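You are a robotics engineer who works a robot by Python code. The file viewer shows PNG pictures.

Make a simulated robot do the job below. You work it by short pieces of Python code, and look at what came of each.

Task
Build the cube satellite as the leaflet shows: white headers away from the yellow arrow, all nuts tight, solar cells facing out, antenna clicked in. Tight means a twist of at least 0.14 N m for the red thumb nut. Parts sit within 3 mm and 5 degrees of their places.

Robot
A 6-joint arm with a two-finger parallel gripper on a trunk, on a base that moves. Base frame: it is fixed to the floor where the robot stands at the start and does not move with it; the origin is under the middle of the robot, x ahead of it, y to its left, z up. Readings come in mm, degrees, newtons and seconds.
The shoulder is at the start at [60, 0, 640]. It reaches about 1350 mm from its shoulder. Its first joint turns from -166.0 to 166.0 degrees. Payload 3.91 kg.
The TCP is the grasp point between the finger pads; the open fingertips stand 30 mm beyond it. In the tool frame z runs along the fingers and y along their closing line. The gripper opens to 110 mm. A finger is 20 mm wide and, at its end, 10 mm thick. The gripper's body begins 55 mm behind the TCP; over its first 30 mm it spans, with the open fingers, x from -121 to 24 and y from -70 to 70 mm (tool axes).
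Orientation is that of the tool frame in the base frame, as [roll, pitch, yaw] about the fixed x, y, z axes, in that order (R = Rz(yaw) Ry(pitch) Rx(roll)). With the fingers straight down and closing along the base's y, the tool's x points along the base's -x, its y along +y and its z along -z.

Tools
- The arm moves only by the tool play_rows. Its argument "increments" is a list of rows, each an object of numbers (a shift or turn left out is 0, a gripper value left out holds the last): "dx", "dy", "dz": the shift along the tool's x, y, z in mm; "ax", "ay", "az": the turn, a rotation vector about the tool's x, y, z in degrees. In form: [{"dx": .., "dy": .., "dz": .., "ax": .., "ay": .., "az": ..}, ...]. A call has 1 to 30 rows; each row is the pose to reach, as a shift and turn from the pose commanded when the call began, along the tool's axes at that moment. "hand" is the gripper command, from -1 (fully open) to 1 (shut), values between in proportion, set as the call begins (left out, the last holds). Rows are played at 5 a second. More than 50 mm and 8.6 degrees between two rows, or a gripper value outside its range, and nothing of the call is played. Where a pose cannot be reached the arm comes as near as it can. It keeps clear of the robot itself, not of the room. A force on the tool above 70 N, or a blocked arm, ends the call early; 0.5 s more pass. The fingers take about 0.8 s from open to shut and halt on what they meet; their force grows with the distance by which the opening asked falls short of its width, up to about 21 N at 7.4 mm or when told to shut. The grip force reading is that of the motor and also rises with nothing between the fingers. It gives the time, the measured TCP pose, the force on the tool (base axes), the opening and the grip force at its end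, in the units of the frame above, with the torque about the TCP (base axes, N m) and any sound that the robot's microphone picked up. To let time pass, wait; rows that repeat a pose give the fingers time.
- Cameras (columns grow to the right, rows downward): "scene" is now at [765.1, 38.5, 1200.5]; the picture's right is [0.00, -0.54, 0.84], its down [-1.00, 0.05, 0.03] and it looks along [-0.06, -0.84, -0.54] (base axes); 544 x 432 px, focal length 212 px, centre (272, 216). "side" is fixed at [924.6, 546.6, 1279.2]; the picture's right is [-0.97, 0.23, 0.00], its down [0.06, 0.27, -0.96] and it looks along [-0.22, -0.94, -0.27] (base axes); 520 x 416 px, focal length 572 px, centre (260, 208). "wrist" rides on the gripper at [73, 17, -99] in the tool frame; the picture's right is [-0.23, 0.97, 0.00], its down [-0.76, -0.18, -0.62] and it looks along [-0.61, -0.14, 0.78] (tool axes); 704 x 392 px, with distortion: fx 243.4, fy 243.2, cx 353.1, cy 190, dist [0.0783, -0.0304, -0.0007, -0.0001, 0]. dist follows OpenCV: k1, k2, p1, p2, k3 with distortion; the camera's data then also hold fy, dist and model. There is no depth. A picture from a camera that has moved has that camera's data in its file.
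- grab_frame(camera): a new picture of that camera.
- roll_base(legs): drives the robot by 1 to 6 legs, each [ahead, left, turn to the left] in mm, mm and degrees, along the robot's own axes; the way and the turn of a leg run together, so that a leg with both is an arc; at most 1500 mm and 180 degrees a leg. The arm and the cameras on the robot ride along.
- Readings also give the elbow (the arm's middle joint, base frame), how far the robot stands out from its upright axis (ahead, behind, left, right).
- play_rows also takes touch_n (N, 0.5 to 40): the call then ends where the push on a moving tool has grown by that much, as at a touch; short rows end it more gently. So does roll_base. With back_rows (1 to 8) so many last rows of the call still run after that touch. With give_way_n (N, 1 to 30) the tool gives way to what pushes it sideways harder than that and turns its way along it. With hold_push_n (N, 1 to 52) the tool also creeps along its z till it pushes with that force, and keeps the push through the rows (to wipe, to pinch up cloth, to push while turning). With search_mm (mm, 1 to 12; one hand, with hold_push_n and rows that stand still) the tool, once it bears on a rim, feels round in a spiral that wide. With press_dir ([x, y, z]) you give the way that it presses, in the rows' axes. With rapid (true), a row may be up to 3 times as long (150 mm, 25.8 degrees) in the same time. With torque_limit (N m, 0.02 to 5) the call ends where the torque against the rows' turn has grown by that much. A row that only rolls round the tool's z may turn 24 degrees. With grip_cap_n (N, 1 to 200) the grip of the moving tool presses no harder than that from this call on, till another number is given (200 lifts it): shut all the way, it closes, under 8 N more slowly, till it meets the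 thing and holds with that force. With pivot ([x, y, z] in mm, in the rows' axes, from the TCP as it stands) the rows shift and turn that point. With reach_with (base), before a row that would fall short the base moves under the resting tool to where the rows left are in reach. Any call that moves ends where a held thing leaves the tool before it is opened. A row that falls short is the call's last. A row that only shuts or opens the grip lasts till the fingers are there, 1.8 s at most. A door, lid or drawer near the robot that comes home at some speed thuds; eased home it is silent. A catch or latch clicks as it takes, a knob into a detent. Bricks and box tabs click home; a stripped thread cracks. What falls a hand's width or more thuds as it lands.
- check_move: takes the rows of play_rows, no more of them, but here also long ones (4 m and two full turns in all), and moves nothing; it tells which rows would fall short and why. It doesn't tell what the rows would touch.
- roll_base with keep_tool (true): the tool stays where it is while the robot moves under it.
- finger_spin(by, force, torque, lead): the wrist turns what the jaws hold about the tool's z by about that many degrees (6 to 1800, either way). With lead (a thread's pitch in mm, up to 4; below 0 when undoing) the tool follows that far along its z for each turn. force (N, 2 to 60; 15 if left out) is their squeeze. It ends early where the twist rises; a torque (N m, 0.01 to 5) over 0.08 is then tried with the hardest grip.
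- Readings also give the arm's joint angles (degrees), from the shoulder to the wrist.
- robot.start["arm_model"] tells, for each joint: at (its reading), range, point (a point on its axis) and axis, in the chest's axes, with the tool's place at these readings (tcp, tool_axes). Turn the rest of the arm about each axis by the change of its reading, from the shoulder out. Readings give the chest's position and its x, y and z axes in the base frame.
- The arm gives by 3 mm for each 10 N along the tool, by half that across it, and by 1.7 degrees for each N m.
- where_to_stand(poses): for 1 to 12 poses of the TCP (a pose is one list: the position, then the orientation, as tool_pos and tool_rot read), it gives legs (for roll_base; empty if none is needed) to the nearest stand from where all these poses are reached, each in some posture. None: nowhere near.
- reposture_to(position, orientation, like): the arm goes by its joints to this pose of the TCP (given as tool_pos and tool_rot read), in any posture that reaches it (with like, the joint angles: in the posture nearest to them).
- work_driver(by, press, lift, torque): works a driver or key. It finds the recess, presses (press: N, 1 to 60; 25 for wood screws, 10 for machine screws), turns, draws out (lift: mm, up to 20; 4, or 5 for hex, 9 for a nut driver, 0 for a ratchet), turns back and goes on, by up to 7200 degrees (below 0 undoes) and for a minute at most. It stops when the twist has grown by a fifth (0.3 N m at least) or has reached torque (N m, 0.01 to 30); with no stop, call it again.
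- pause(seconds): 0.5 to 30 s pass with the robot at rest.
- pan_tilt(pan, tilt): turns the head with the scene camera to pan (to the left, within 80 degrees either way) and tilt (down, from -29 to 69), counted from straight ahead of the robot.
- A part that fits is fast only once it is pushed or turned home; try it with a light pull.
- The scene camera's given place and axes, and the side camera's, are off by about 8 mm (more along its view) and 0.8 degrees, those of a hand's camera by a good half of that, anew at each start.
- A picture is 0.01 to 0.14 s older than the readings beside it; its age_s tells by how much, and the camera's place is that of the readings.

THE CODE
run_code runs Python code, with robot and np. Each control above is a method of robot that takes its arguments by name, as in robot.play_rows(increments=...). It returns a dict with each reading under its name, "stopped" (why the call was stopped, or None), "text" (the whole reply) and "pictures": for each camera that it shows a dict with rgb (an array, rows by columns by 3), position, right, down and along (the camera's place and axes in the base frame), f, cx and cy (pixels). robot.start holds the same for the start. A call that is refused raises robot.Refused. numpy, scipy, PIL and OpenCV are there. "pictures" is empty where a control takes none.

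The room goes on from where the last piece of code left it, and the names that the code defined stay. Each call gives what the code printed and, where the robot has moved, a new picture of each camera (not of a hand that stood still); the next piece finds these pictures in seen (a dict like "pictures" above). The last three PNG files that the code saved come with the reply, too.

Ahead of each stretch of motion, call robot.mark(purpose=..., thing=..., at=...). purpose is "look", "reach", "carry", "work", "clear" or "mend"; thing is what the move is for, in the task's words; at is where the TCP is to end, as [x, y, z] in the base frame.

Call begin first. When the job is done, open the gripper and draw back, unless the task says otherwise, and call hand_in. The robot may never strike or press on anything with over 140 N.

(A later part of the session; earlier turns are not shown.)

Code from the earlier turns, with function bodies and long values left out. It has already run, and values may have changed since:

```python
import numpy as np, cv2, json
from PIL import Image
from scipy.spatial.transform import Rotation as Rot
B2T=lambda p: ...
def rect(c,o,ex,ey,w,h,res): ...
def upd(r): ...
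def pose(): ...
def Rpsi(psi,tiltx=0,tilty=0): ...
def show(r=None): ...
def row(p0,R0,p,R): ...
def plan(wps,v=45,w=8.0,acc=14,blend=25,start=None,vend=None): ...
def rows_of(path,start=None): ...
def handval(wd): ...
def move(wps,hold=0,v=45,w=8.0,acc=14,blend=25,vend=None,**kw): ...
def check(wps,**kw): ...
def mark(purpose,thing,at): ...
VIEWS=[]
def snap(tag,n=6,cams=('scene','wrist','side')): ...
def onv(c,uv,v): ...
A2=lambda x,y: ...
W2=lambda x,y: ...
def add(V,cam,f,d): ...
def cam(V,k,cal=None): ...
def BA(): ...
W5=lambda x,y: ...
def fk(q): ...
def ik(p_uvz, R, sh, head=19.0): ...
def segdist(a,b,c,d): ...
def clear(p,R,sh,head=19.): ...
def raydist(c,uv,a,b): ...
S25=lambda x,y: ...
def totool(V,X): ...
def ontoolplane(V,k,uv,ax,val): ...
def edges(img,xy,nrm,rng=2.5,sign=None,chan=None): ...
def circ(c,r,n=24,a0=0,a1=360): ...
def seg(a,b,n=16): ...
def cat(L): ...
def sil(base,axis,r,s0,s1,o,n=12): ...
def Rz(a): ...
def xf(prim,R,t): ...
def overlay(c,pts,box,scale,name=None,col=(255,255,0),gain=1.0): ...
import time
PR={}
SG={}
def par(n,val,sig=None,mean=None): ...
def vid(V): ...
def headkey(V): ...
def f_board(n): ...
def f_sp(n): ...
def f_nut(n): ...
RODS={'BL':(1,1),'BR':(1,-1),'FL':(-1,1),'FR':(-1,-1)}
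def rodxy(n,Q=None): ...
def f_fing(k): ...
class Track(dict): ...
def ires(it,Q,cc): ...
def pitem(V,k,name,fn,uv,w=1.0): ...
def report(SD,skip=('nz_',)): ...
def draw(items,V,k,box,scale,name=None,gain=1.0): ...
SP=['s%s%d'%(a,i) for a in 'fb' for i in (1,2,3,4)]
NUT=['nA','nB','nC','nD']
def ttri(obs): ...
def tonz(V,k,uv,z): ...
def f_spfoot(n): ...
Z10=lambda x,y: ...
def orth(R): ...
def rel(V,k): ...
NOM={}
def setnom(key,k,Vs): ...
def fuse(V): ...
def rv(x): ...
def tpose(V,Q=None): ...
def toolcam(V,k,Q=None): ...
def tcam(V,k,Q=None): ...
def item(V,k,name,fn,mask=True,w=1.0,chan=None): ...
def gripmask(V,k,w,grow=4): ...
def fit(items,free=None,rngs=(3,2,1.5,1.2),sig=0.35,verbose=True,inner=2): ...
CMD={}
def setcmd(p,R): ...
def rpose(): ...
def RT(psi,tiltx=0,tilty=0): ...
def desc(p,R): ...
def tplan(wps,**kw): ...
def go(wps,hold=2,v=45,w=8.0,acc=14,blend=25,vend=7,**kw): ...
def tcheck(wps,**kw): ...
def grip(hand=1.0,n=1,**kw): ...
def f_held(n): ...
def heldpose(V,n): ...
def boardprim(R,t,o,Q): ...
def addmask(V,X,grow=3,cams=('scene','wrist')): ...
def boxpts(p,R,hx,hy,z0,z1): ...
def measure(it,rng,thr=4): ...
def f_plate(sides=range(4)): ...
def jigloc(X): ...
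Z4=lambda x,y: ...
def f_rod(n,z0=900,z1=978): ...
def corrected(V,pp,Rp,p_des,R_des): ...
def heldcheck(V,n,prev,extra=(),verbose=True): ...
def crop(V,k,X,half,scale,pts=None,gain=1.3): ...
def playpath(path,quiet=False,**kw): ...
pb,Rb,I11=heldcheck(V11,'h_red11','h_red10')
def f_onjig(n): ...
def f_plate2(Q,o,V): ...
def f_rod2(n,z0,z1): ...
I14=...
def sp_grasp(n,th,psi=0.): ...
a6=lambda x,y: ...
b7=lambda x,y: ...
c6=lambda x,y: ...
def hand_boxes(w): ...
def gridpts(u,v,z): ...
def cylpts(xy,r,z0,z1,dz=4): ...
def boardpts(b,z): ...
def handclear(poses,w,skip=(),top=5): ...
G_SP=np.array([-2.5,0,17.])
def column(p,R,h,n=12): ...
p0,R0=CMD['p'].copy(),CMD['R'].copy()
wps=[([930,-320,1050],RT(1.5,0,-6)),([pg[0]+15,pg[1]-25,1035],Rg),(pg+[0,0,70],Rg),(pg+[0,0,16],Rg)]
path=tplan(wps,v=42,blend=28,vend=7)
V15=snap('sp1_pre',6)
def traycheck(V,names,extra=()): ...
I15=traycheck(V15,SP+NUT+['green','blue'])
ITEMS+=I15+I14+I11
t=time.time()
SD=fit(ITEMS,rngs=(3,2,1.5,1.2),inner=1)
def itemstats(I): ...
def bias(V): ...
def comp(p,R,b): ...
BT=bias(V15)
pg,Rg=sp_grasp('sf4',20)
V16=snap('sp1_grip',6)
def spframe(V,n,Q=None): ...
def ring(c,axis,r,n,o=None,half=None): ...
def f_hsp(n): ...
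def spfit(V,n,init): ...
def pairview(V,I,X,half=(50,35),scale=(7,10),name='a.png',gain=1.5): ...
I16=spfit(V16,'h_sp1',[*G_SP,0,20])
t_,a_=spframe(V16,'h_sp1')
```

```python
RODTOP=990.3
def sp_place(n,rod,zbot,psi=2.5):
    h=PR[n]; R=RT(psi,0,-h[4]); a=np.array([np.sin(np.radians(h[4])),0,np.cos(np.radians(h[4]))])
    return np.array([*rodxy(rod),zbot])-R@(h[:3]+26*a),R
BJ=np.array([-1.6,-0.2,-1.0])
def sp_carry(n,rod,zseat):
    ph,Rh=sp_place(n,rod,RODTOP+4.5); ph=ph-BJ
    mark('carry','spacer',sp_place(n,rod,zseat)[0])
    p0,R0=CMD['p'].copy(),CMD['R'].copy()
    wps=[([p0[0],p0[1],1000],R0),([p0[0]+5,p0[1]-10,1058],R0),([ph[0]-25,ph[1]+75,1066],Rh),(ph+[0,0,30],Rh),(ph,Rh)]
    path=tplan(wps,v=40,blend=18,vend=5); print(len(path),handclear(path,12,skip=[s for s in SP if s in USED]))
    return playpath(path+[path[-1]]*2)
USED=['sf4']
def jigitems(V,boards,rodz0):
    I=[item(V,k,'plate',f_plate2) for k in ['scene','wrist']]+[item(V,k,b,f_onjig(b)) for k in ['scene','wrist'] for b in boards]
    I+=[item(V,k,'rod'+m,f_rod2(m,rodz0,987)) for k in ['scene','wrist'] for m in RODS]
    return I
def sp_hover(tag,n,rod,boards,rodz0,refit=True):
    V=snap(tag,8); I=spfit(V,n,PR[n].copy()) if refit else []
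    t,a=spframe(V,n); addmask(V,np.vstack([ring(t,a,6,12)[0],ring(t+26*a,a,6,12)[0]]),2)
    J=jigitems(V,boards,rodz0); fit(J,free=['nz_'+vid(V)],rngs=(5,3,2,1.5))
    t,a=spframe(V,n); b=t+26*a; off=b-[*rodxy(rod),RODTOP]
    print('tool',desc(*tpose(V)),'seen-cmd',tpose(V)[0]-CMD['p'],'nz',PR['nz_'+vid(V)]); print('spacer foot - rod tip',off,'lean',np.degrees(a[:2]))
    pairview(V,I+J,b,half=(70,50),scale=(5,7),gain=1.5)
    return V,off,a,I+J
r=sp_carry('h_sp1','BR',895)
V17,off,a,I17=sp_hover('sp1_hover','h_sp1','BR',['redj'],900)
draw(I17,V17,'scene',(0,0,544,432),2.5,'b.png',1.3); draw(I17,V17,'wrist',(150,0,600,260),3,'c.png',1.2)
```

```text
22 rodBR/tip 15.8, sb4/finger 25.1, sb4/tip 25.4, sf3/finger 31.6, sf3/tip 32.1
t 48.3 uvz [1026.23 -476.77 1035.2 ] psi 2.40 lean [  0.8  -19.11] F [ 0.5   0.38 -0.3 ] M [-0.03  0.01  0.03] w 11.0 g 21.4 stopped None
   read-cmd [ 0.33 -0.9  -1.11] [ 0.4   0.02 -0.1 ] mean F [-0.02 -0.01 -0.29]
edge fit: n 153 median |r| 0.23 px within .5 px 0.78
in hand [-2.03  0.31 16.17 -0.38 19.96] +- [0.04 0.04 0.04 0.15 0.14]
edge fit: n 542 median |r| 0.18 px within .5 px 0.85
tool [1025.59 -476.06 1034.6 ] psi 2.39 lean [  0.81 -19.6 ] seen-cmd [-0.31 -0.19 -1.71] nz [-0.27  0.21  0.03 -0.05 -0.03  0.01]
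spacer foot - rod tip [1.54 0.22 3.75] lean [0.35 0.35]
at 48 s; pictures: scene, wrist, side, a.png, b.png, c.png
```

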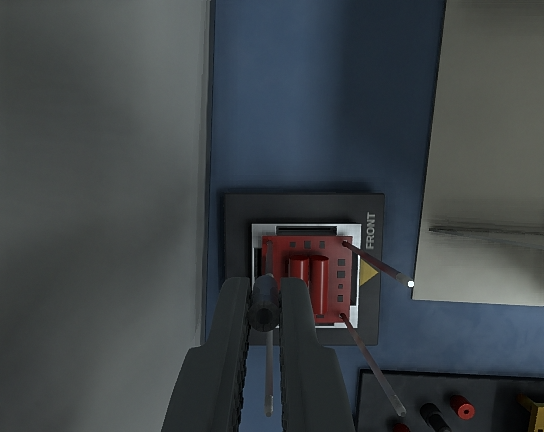

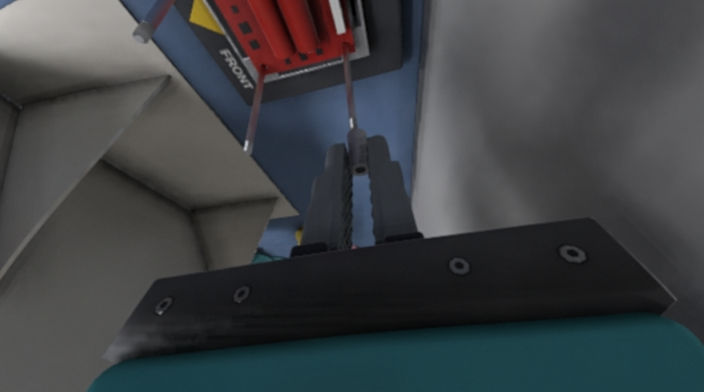

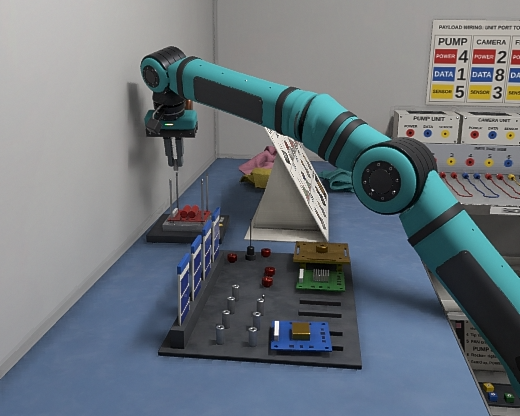

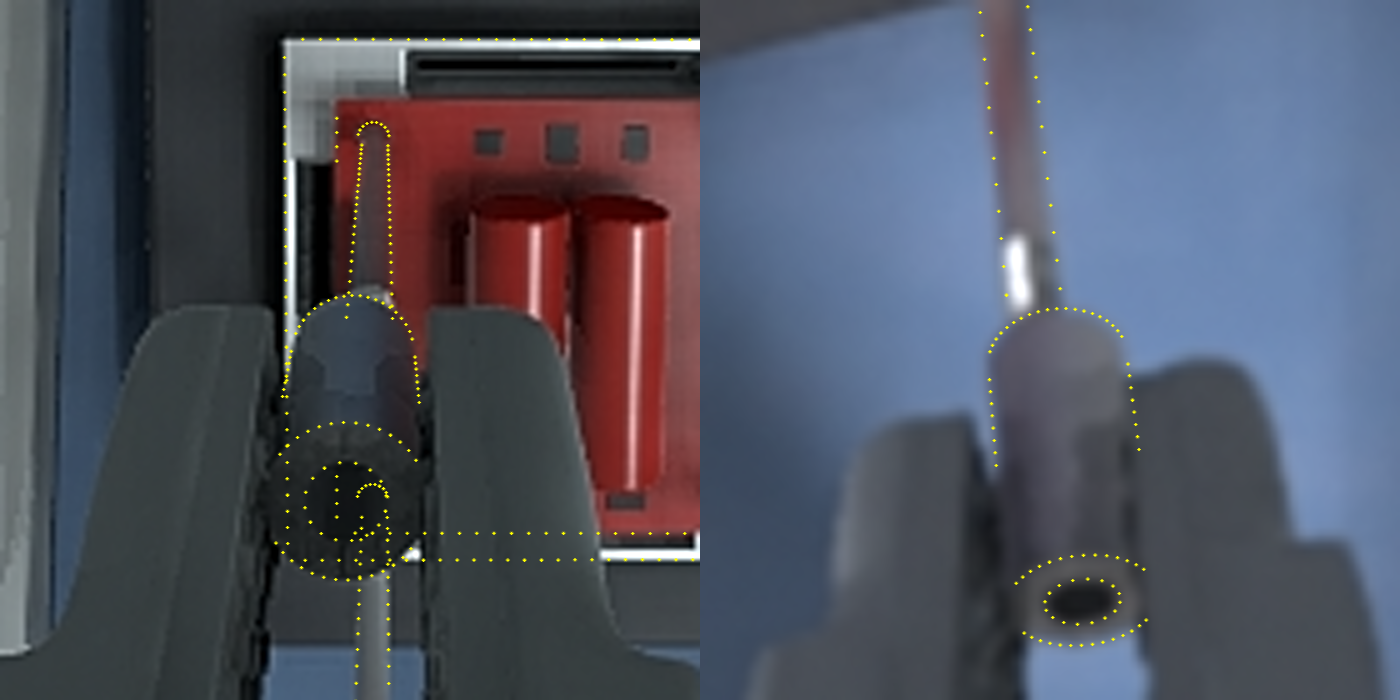

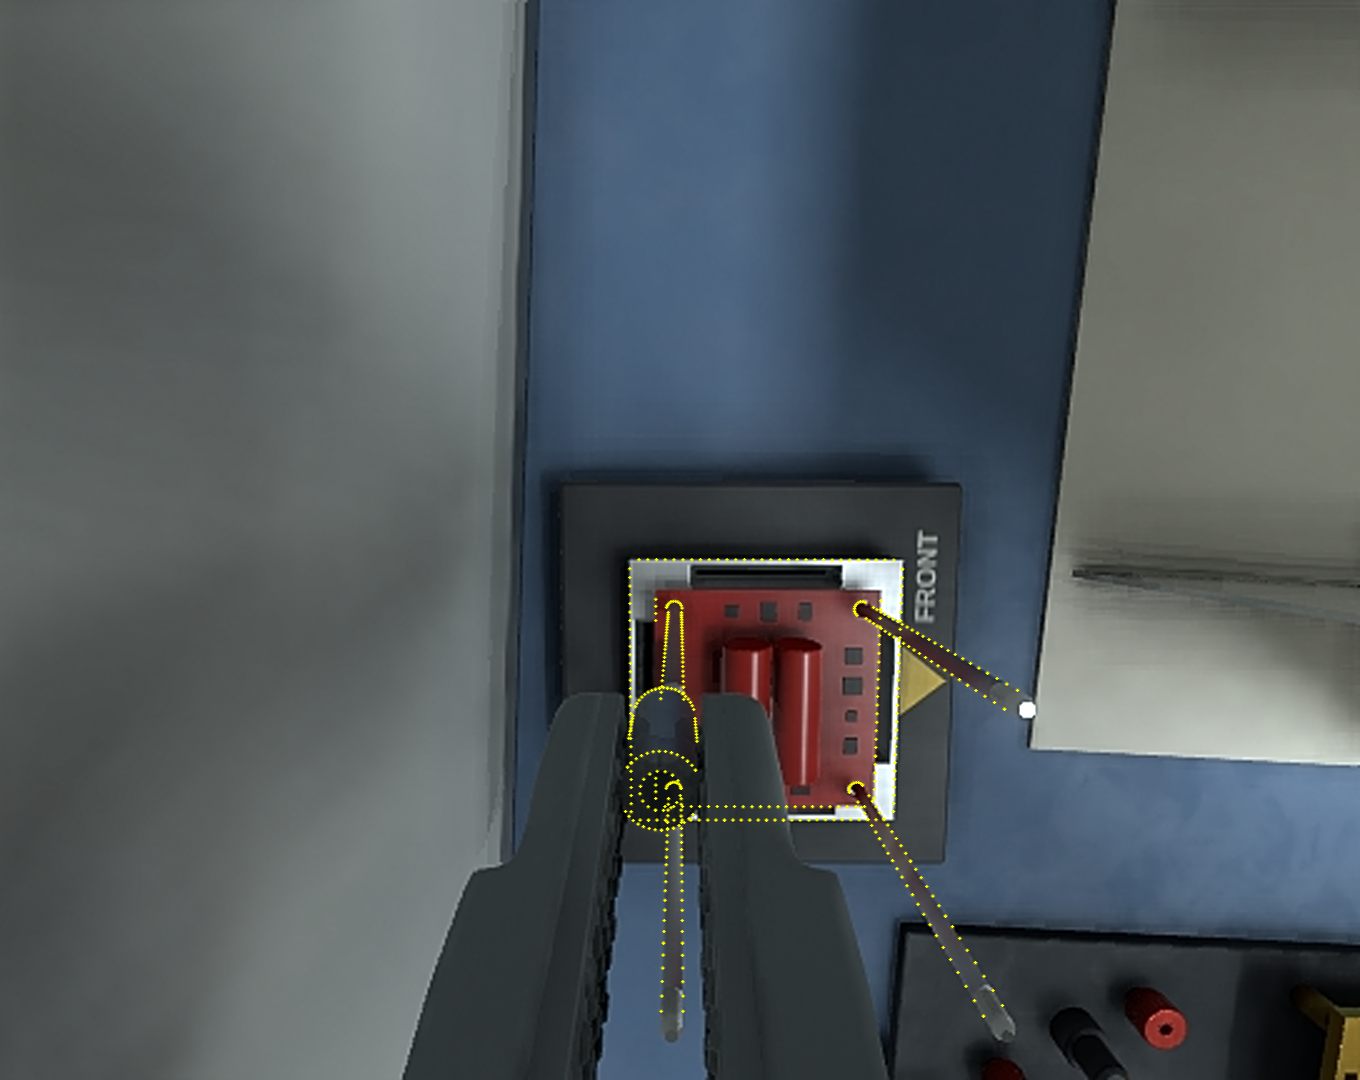

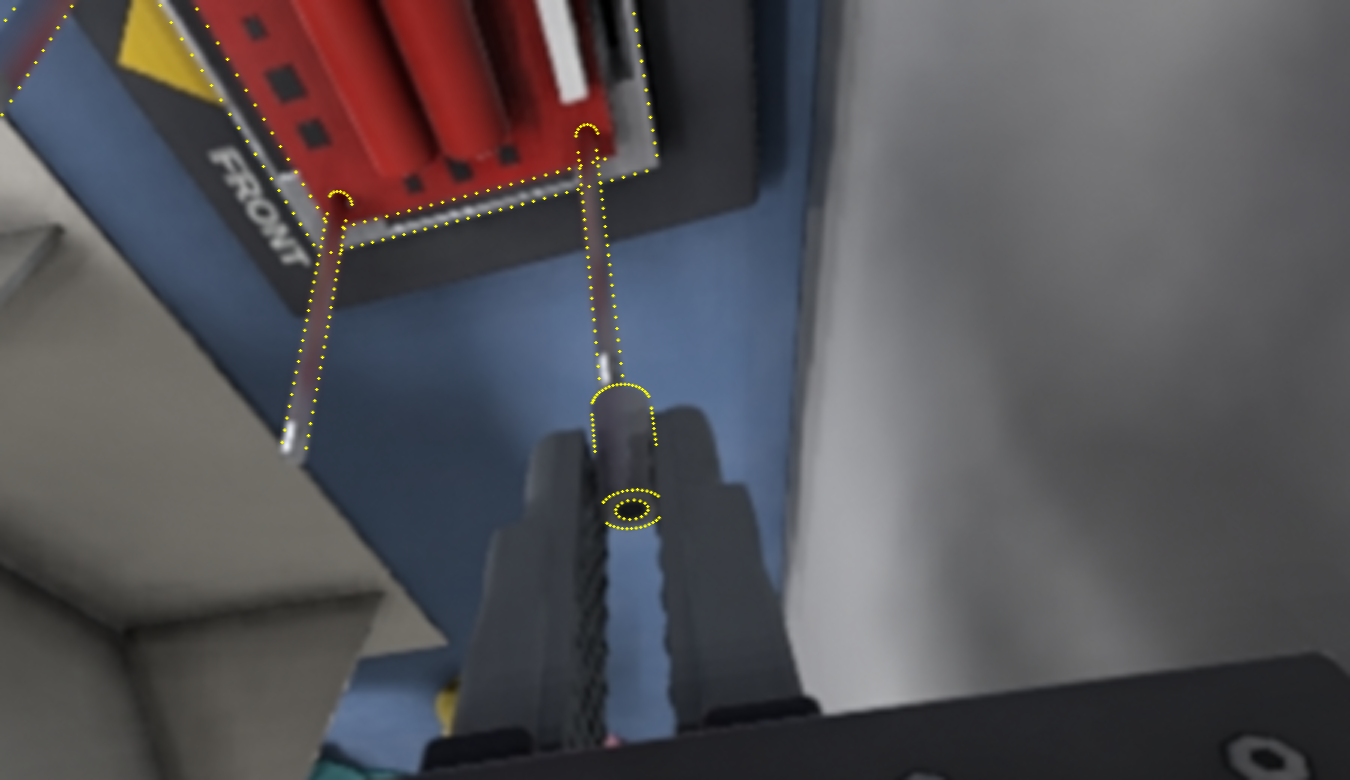

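```python
def descent(total,first=(0.3,1,2.3,4,6,8.5,12),step=5.,last=(8,5,3,1.5,0,-1.5,-3)):
    d=list(first); end=[total-x for x in last]
    n=int(np.ceil((end[0]-d[-1])/step)); n=min(n,30-len(d)-len(end)+1)
    return d+list(np.linspace(d[-1],end[0],n+1)[1:-1])+end
def sp_insert(off,zseat,touch=7,gain=1.0):
    p1=CMD['p']-gain*np.array([off[0],off[1],0]); R1=CMD['R'].copy(); total=RODTOP+off[2]-zseat; z0=rpose()[0][2]
    r=playpath([(p1-[0,0,d],R1) for d in descent(total)],touch_n=touch)
    print('went down %.1f of %.1f'%(z0-rpose()[0][2],total)); return r,total-(z0-rpose()[0][2])
ZRED=PR['redj'][3]
r,left=sp_insert(off,ZRED)
V18=snap('sp1_down',6)
I18=spfit(V18,'h_sp1',PR['h_sp1'].copy())
t,a=spframe(V18,'h_sp1'); print('foot',t+26*a-[*rodxy('BR'),0])
pairview(V18,I18,t+13*a,gain=1.5)
```

```text
t 50.8 uvz [1024.77 -476.21 1020.8 ] psi 2.37 lean [  0.97 -19.29] F [ 0.44  0.26 -0.5 ] M [ 0.02 -0.03  0.  ] w 11.0 g 21.1 stopped stopped in row 10: the force on the tool changed by as much as was asked; the commanded pose now lies on the row's line, as far along as the tool got
   read-cmd [ 0.41 -0.13 -0.05] [ 0.21 -0.18 -0.13] mean F None
went down 14.4 of 99.1
edge fit: n 152 median |r| 0.21 px within .5 px 0.77
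in hand [-2.05  0.29 16.16 -0.51 19.97] +- [0.04 0.04 0.03 0.15 0.14]
foot [ -0.19  -0.92 980.65]
at 51 s; pictures: scene, wrist, side, a.png
```

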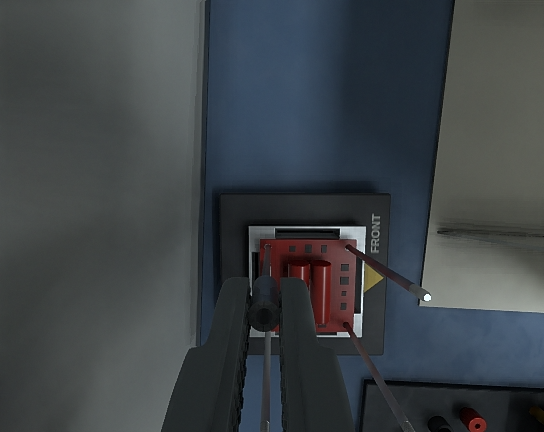

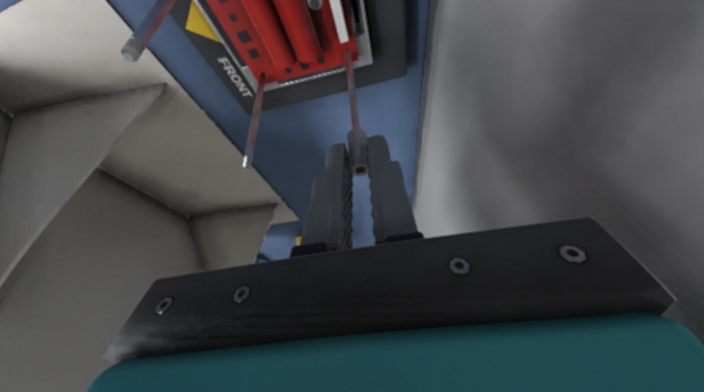

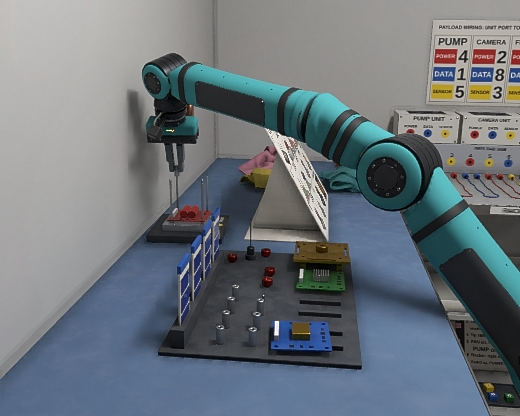

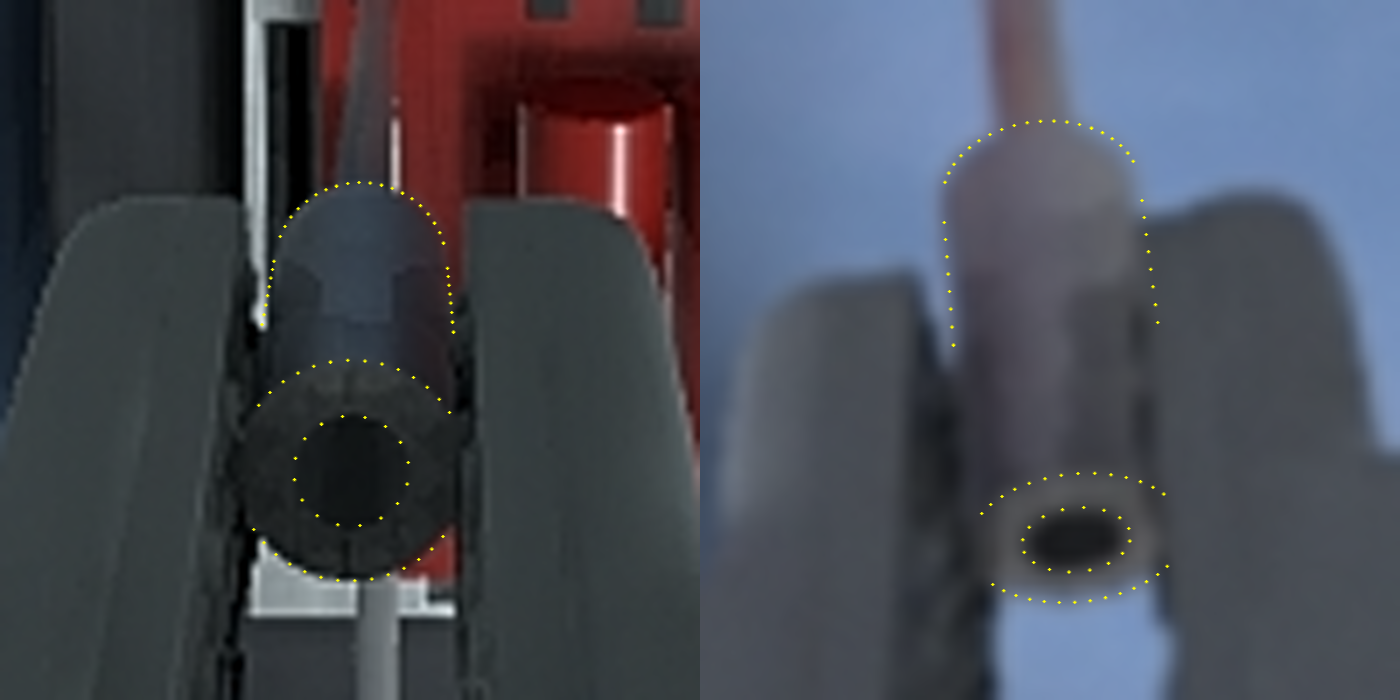

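```python
def sp_where(V,n,rod,boards,rodz0):
    t,a=spframe(V,n); addmask(V,np.vstack([ring(t,a,6,12)[0],ring(t+26*a,a,6,12)[0]]),2)
    J=jigitems(V,boards,rodz0); fit(J,free=['nz_'+vid(V)],rngs=(5,3,2,1.5))
    t,a=spframe(V,n); b=t+26*a; off=b-[*rodxy(rod),RODTOP]
    print('tool',desc(*tpose(V)),'seen-cmd',tpose(V)[0]-CMD['p'],'nz',PR['nz_'+vid(V)]); print('spacer foot - rod tip',off,'foot z %.1f'%b[2],'lean',np.degrees(a[:2]))
    return off,a,J
off,a,J=sp_where(V18,'h_sp1','BR',['redj'],900)
p1=CMD['p']-np.array([off[0],off[1],0]); R1=CMD['R'].copy(); total=RODTOP+off[2]-ZRED; z0=rpose()[0][2]
r=playpath([(p1-[0,0,d],R1) for d in descent(total,first=(1,3,6,10))],touch_n=12); print('went down %.1f of %.1f'%(z0-rpose()[0][2],total))
V19=snap('sp1_down2',6)
I19=spfit(V19,'h_sp1',PR['h_sp1'].copy())
off,a,J=sp_where(V19,'h_sp1','BR',['redj'],900)
```

```text
edge fit: n 544 median |r| 0.20 px within .5 px 0.84
tool [1023.67 -476.6  1021.05] psi 2.39 lean [  1.   -19.66] seen-cmd [-0.69 -0.51  0.2 ] nz [-0.01  0.51 -0.11  0.05 -0.01  0.01]
spacer foot - rod tip [-0.2  -0.37 -9.77] foot z 980.5 lean [0.68 0.31]
t 55.9 uvz [1024.39 -476.03  935.6 ] psi 2.50 lean [  1.12 -19.57] F [ 1.98 -2.07  5.  ] M [-0.11 -0.02  0.03] w 11.0 g 21.4 stopped None
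   read-cmd [-0.17 -0.31  3.32] [-0.09 -0.29  0.  ] mean F None
went down 85.2 of 85.6
edge fit: n 132 median |r| 0.17 px within .5 px 0.80
in hand [-2.02  0.35 16.17 -0.15 19.86] +- [0.05 0.04 0.05 0.15 0.14]
edge fit: n 383 median |r| 0.35 px within .5 px 0.67
tool [1023.52 -475.81  935.11] psi 2.34 lean [  1.02 -19.85] seen-cmd [-1.04 -0.1   2.83] nz [ 0.02  0.4  -0.3   0.05  0.03 -0.09]
spacer foot - rod tip [ -0.42   0.25 -95.71] foot z 894.6 lean [ 0.38 -0.  ]
at 56 s; pictures: scene, wrist, side
```

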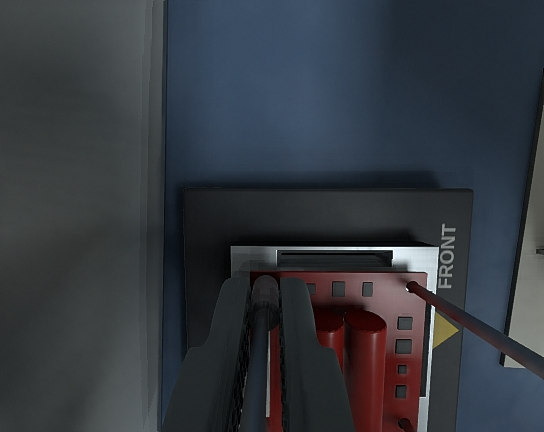

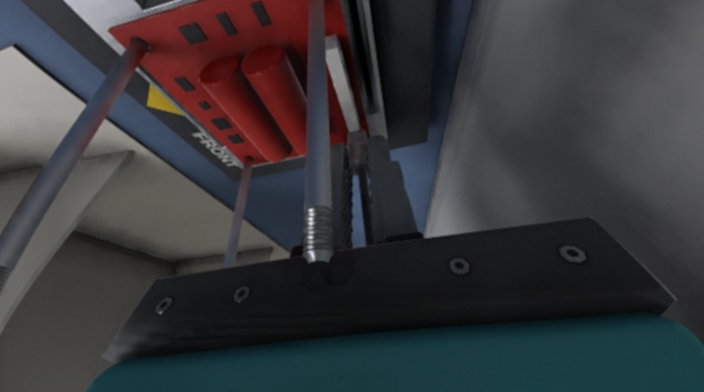

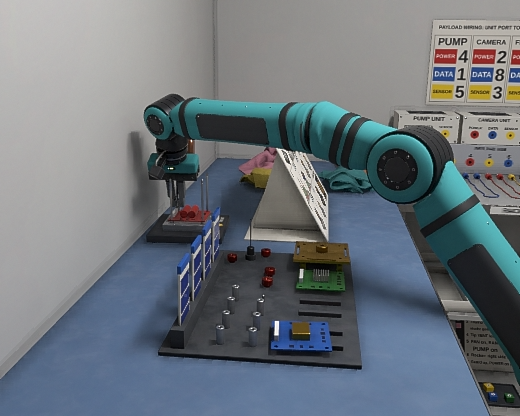

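```python
BT=np.array([-1.2,0.6,0.7])
def sp_next(n,th,psi,unload=2.5,opening=22.5,zup=1040):
    pg,Rg=sp_grasp(n,th,psi); p0,R0=CMD['p'].copy()+[0,0,unload],CMD['R'].copy()
    mark('clear','spacer',[p0[0],p0[1],zup])
    playpath([(p0,R0)],hand=handval(opening),quiet=True)
    mark('reach','spacer',pg); pg=pg-BT
    wps=[([p0[0],p0[1],zup+8],R0),([p0[0]-45,p0[1]+85,1060],R0),([pg[0]+5,pg[1]-15,1045],Rg),(pg+[0,0,85],Rg),(pg,Rg)]
    path=tplan(wps,v=42,blend=20,vend=5); print(len(path),handclear(path,opening,skip=USED+[n]))
    return playpath(path+[path[-1]]*2)
def sp_look(tag,n):
    V=snap(tag,5); left=[s for s in SP if s not in USED]
    I=traycheck(V,left+NUT+TRAYB); p,R=tpose(V); g=R.T@(np.array([*PR[n],PR['spd'][0]])-p); print('spacer top in tool',g); return V,g
TRAYB=['green','blue']
r=sp_next('sf3',20,0)
V20,g=sp_look('sp2_pre','sf3')
```

```text
24 redj/tip 3.2, rodBR/tip 8.8, rodBR/finger 8.8, rodBR/body 12.4, rodBR/motor 12.4
t 62.1 uvz [777.55 -19.31 902.6 ] psi 0.13 lean [  0.13 -19.41] F [ 0.09  0.03 -0.7 ] M [-0.05  0.02  0.01] w 22.8 g 0.1 stopped None
   read-cmd [-1.4   1.09  3.54] [ 0.2  -0.09  0.13] mean F [-0.19 -0.21  0.14]
edge fit: n 337 median |r| 0.35 px within .5 px 0.64
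tool [777.63 -20.61 902.42] psi 0.17 lean [ -0.02 -19.79] seen-cmd [-1.32 -0.21  3.36] nz [-0.25 -0.66  0.36  0.01  0.13  0.04]
spacer top in tool [-0.9   0.12 19.22]
at 62 s; pictures: scene, wrist, side
```

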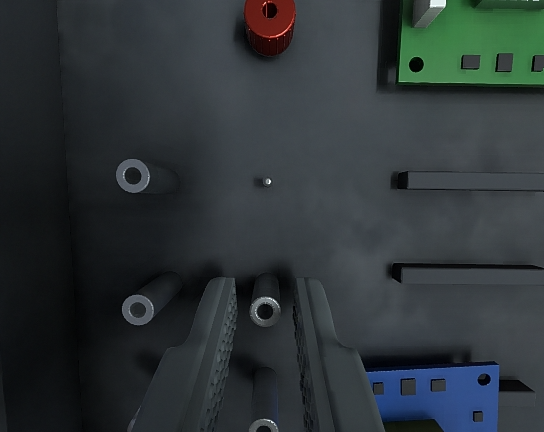

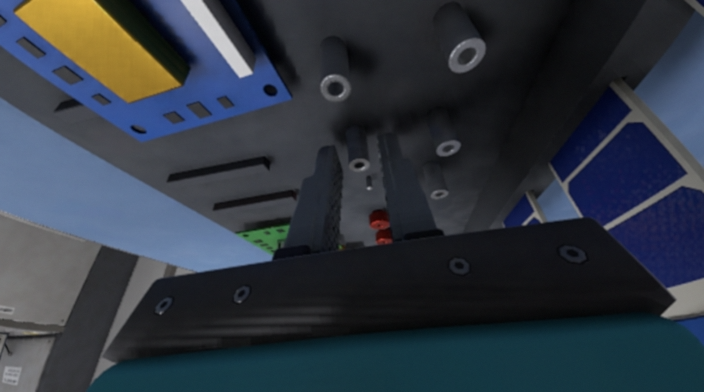

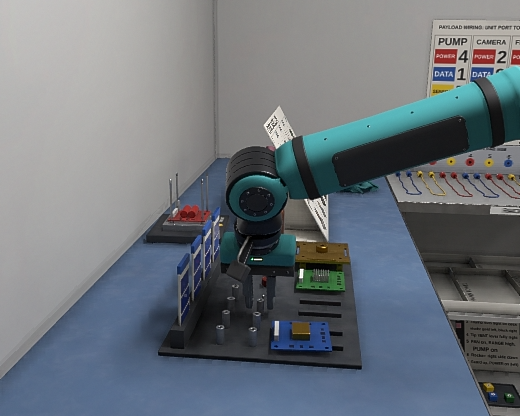

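```python
BT=np.array([-1.3,0.2,3.3]); BJ=np.array([-0.6,-0.3,0.0])
r=grip(1.0); USED.append('sf3')
V21=snap('sp2_grip',6)
I21=spfit(V21,'h_sp2',[*g,0,20])
if 9.5<r['width']<12.5:
    r=sp_carry('h_sp2','FR',ZRED)
    V22,off,a,I22=sp_hover('sp2_hover','h_sp2','FR',['redj'],922)
```

```text
t 62.7 uvz [778.79 -19.83 903.5 ] psi 0.10 lean [  0.03 -19.41] F [-0.13  0.06 -0.2 ] M [0.   0.02 0.03] w 11.2 g 20.6 stopped None
   read-cmd [-0.16  0.56  4.44] [0.2 0.  0.1] mean F [-0.21 -0.17  0.15]
edge fit: n 138 median |r| 0.34 px within .5 px 0.65
in hand [-1.04  0.31 19.21 -0.02 20.03] +- [0.04 0.04 0.04 0.16 0.23]
22 rodFR/tip 18.2, sb3/tip 24.9, sb3/finger 25.4, sf2/finger 31.6, sf2/tip 32.1
t 67.6 uvz [ 953.77 -478.87 1038.7 ] psi 2.23 lean [  0.58 -19.31] F [ 1.52 -0.11 -0.2 ] M [ 0.    0.   -0.01] w 11.2 g 20.6 stopped None
   read-cmd [ 0.75 -0.2   0.21] [ 0.32  0.2  -0.27] mean F [ 0.07 -0.27 -0.72]
edge fit: n 154 median |r| 0.12 px within .5 px 0.85
in hand [-1.11  0.33 19.24  0.33 20.02] +- [0.04 0.04 0.03 0.15 0.14]
edge fit: n 479 median |r| 0.23 px within .5 px 0.82
tool [ 952.13 -478.63 1038.26] psi 2.29 lean [  0.68 -19.75] seen-cmd [-0.89  0.05 -0.23] nz [-1.11  0.13  0.28  0.03 -0.06  0.02]
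spacer foot - rod tip [-0.51  0.46  4.24] lean [-0.42  0.24]
at 68 s; pictures: scene, wrist, side, a.png
```

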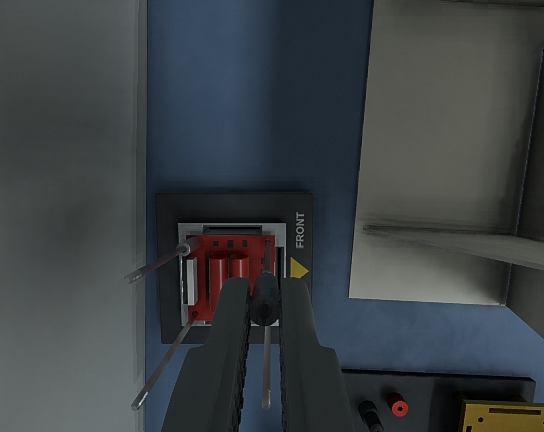

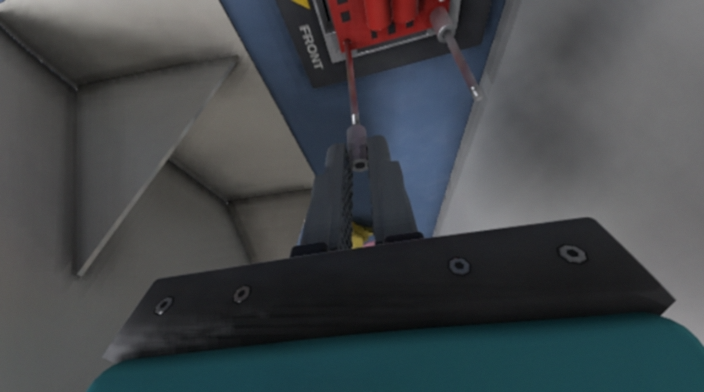

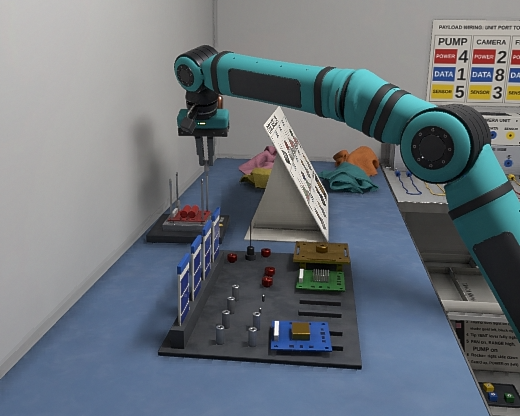

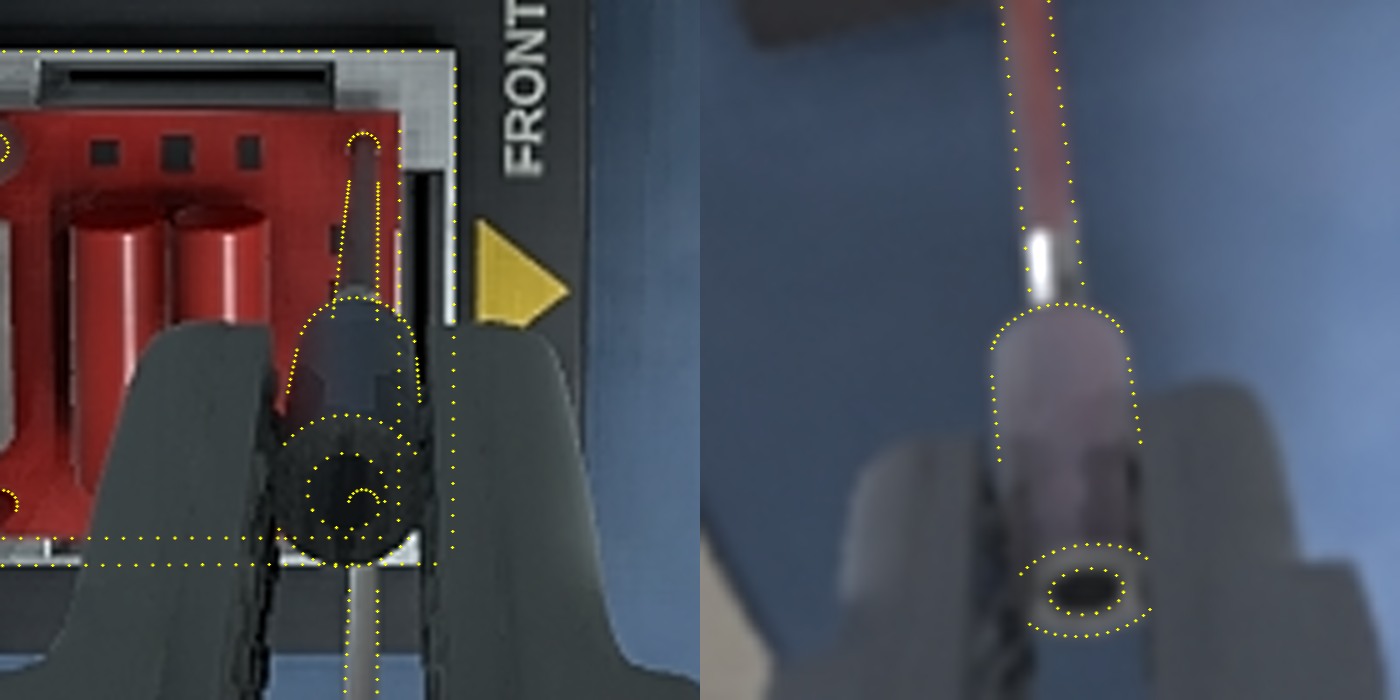

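```python
def descent(total,first=(0.5,1.7,3.3,5.3,7.7,10.5,14,18),step=5.,last=(8,4.5,2,0,-1.5,-2.5)):
    d=list(first); end=[total-x for x in last]
    n=int(np.ceil((end[0]-d[-1])/step)); n=min(n,30-len(d)-len(end)+1)
    return d+list(np.linspace(d[-1],end[0],n+1)[1:-1])+end
r,left=sp_insert(off,ZRED,touch=12)
V23=snap('sp2_down',6)
I23=spfit(V23,'h_sp2',PR['h_sp2'].copy())
off,a,J=sp_where(V23,'h_sp2','FR',['redj'],922)
```

```text
t 73.4 uvz [ 953.19 -478.44  938.9 ] psi 2.27 lean [  0.68 -19.4 ] F [ 1.2  -0.11  2.2 ] M [ 0.   -0.06  0.03] w 11.2 g 21.2 stopped None
   read-cmd [-0.34  0.7   2.48] [ 0.23  0.1  -0.23] mean F None
went down 99.8 of 99.6
edge fit: n 130 median |r| 0.19 px within .5 px 0.79
in hand [-1.12  0.44 19.17  0.53 19.69] +- [0.06 0.04 0.06 0.15 0.15]
edge fit: n 307 median |r| 0.33 px within .5 px 0.65
tool [ 953.12 -478.65  938.62] psi 2.21 lean [  0.63 -19.95] seen-cmd [-0.41  0.48  2.21] nz [-0.17  0.32  0.29 -0.06  0.02 -0.08]
spacer foot - rod tip [  0.47   0.15 -95.31] foot z 895.0 lean [-0.62 -0.29]
at 73 s; pictures: scene, wrist, side
```

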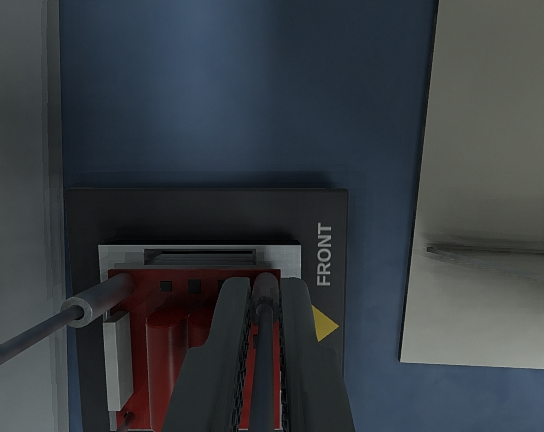

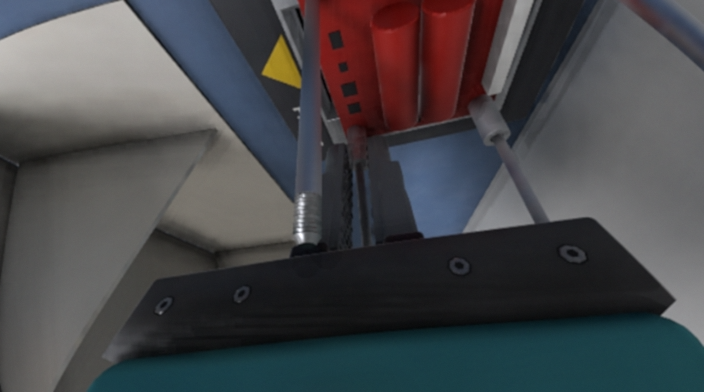

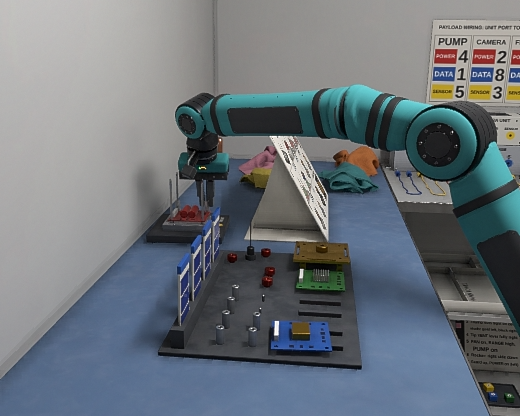

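```python
def sp_next(n,th,psi,unload=2.2,opening=22.5,zup=1040,side=0,release=True):
    pg,Rg=sp_grasp(n,th,psi); p0,R0=CMD['p'].copy()+[0,0,unload],CMD['R'].copy()
    if release:
        mark('clear','spacer',[p0[0],p0[1],zup])
        playpath([(p0,R0)],hand=handval(opening),quiet=True)
    mark('reach','spacer',pg); pg=pg-BT
    wps=[([p0[0],p0[1],zup+8],R0),([p0[0]-45,p0[1]+85,1060],R0),([pg[0]+5+2*side,pg[1]-15,1045],Rg),(pg+[side,0,85],Rg),(pg+[0,0,18],Rg),(pg,Rg)]
    path=tplan(wps,v=42,blend=20,vend=5); print(len(path),handclear([(p+BT*(p[0]<900),R) for p,R in path],opening,skip=USED+[n]))
    return playpath(path+[path[-1]]*2)
def sp_carry(n,rod,zseat,side=0):
    ph,Rh=sp_place(n,rod,RODTOP+4.5); ph=ph-BJ
    mark('carry','spacer',sp_place(n,rod,zseat)[0])
    p0,R0=CMD['p'].copy(),CMD['R'].copy()
    wps=[(p0+[0,0,28],R0),([p0[0]+side,p0[1],1000],R0),([p0[0]+5+side,p0[1]-10,1058],R0),([ph[0]-25,ph[1]+75,1066],Rh),(ph+[0,0,30],Rh),(ph,Rh)]
    path=tplan(wps,v=40,blend=18,vend=5); print(len(path),handclear([(p+BT*(p[0]<900),R) for p,R in path],12,skip=[s for s in SP if s in USED]))
    return playpath(path+[path[-1]]*2)
for psi in (18,20,22,24): print(psi,handclear(column(*sp_grasp('sb4',28,psi),120,25),22,skip=['sb4']+USED,top=3))
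r=sp_next('sb4',28,22,side=-12)
V24,g=sp_look('sp3_pre','sb4')
```

```text
18 p2/body 3.9, p3/head 10.3, rack/finger 21.7
20 p2/body 4.9, p3/head 8.8, rack/tip 21.7
22 p2/body 6.3, p3/head 7.6, p3/lens 21.0
24 p3/head 6.3, p2/body 7.5, p3/lens 19.6
22 redj/tip 5.2, p2/body 6.3, p3/head 7.6, rodFR/finger 8.2, rodFR/tip 8.2
t 79.2 uvz [822.8  -69.93 897.5 ] psi 21.85 lean [  9.98 -24.69] F [-0.48  0.47 -0.2 ] M [-0.04  0.01  0.04] w 23.0 g 0.0 stopped None
   read-cmd [ 0.02 -0.82  2.33] [ 0.31  0.03 -0.15] mean F [-0.18 -0.31 -0.81]
edge fit: n 265 median |r| 0.42 px within .5 px 0.57
tool [822.52 -69.95 897.87] psi 21.91 lean [  9.91 -25.53] seen-cmd [-0.26 -0.83  2.7 ] nz [ 0.39 -0.24  0.56  0.01  0.21 -0.01]
spacer top in tool [-1.69 -0.55 15.83]
at 79 s; pictures: scene, wrist, side
```

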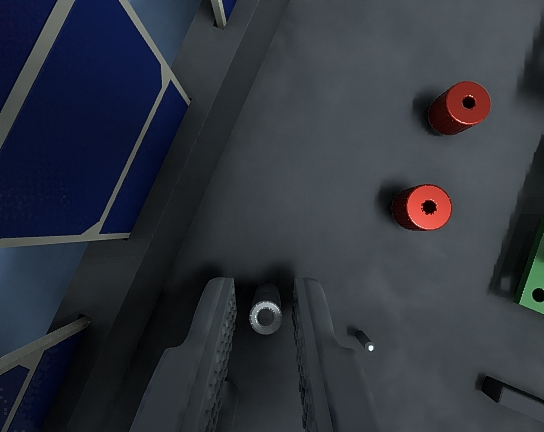

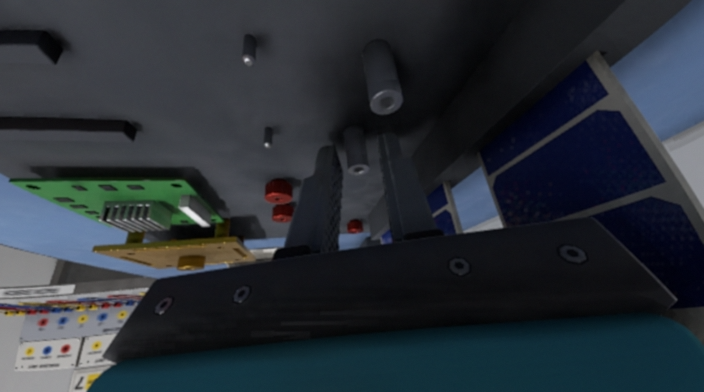

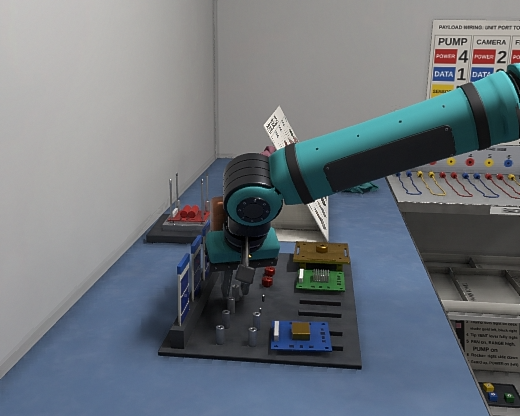

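```python
r=grip(1.0); USED.append('sb4')
V25=snap('sp3_grip',6)
I25=spfit(V25,'h_sp3',[g[0],0.3,g[2],0,27.6])
if 9.5<r['width']<12.5:
    r=sp_carry('h_sp3','BL',ZRED,side=-12)
    V26,off,a,I26=sp_hover('sp3_hover','h_sp3','BL',['redj'],922)
```

```text
t 79.8 uvz [822.54 -69.81 897.4 ] psi 21.85 lean [  9.98 -24.69] F [-0.37 -1.08  1.  ] M [-0.04  0.02 -0.05] w 10.8 g 21.0 stopped None
   read-cmd [-0.24 -0.69  2.23] [ 0.31  0.03 -0.15] mean F [-0.07 -0.07  0.34]
edge fit: n 154 median |r| 0.36 px within .5 px 0.58
in hand [-1.77  0.49 15.8  -0.69 27.22] +- [0.04 0.04 0.04 0.17 0.15]
20 p2/body 6.4, p3/head 7.8, rodBL/tip 13.8, p3/lens 21.1, rack/tip 26.4
t 84.3 uvz [1021.35 -402.4  1037.2 ] psi 2.55 lean [  1.23 -25.98] F [-0.41 -0.04  0.3 ] M [0.01 0.03 0.01] w 10.7 g 20.8 stopped None
   read-cmd [-0.13  0.2   3.15] [ 0.22 -0.08  0.05] mean F [-0.03 -0.47 -0.3 ]
edge fit: n 141 median |r| 0.25 px within .5 px 0.75
in hand [-1.98  0.35 16.06 -0.79 27.57] +- [0.04 0.05 0.04 0.19 0.16]
edge fit: n 716 median |r| 0.27 px within .5 px 0.77
tool [1021.02 -402.49 1035.68] psi 2.52 lean [  1.28 -27.02] seen-cmd [-0.46  0.12  1.64] nz [ 0.02  0.22 -0.04 -0.01 -0.02 -0.03]
spacer foot - rod tip [0.42 0.4  5.98] lean [0.82 0.56]
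at 84 s; pictures: scene, wrist, side, a.png
```

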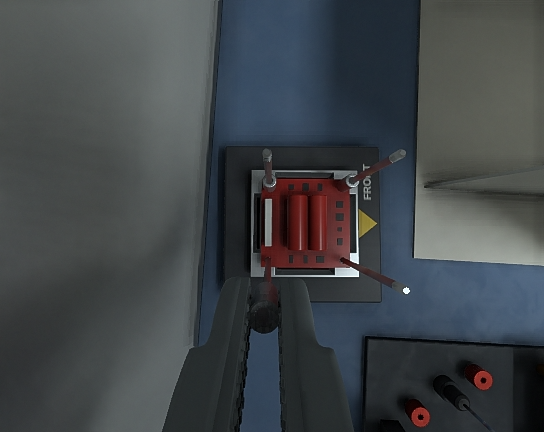

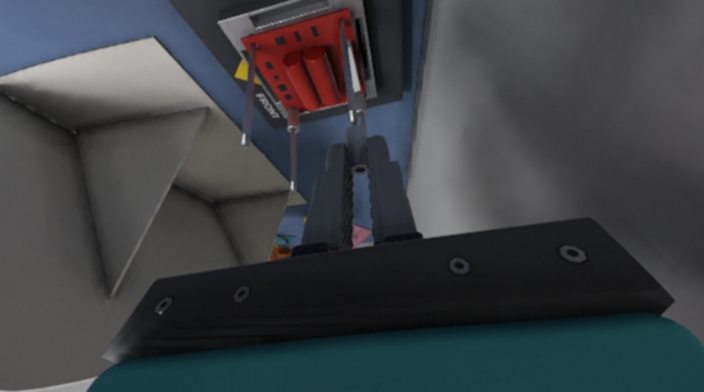

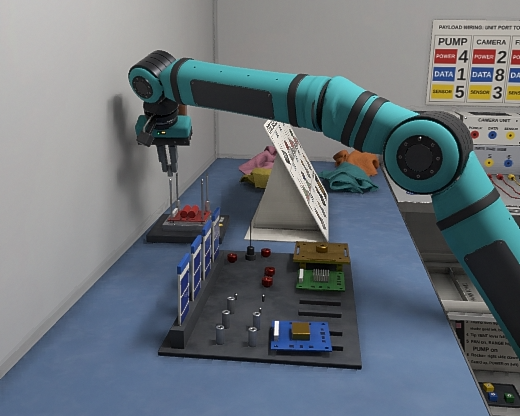

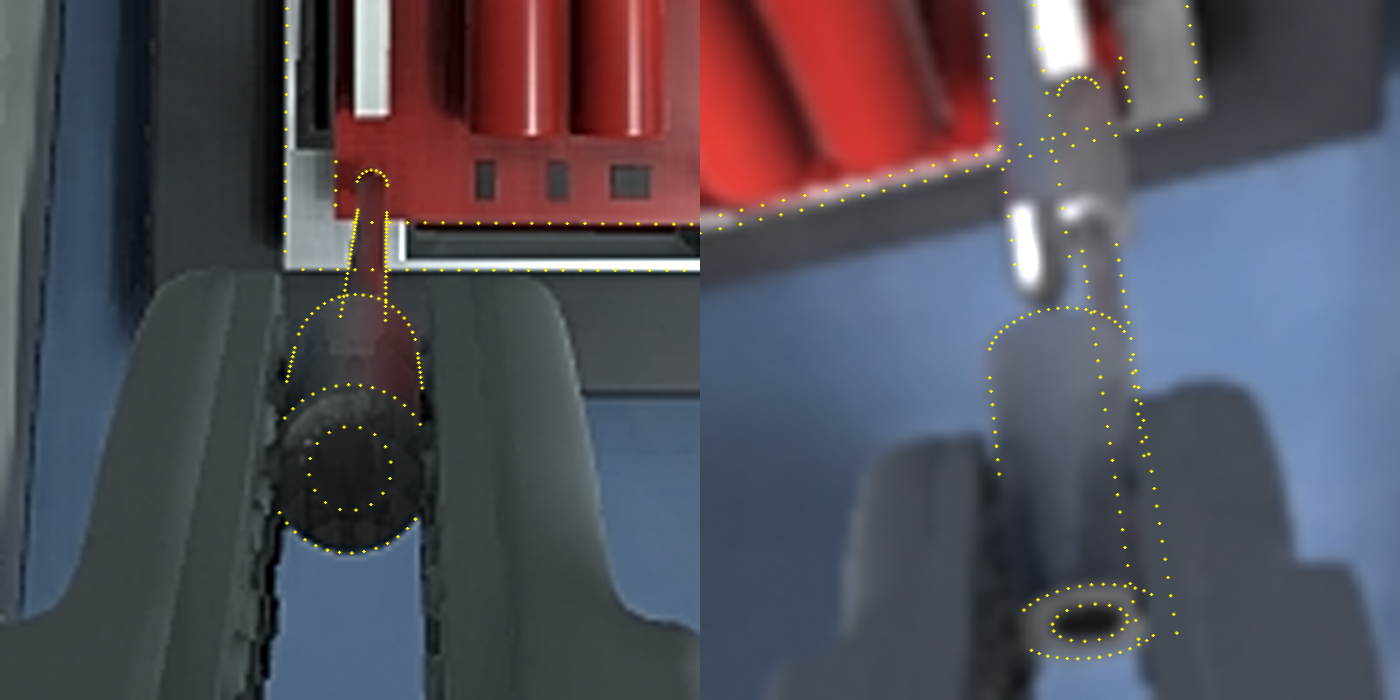

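```python
r,left=sp_insert(off,ZRED,touch=12)
V27=snap('sp3_down',6)
I27=spfit(V27,'h_sp3',PR['h_sp3'].copy())
off,a,J=sp_where(V27,'h_sp3','BL',['redj'],922)
```

```text
t 90.3 uvz [1021.68 -403.03  933.7 ] psi 2.64 lean [  1.45 -26.24] F [4.08 0.45 5.9 ] M [-0.13 -0.09  0.05] w 10.7 g 21.4 stopped None
   read-cmd [ 0.61 -0.03  3.48] [-0.07 -0.27  0.14] mean F None
went down 103.5 of 101.3
edge fit: n 141 median |r| 0.16 px within .5 px 0.83
in hand [-2.    0.34 16.03 -0.23 27.57] +- [0.04 0.04 0.04 0.14 0.13]
edge fit: n 425 median |r| 0.32 px within .5 px 0.70
tool [1020.31 -402.57  933.68] psi 2.66 lean [  1.41 -27.19] seen-cmd [-0.75  0.43  3.45] nz [-0.23  0.22 -0.05  0.06  0.04  0.03]
spacer foot - rod tip [ -0.44   0.18 -95.96] foot z 894.3 lean [0.41 0.36]
at 90 s; pictures: scene, wrist, side
```

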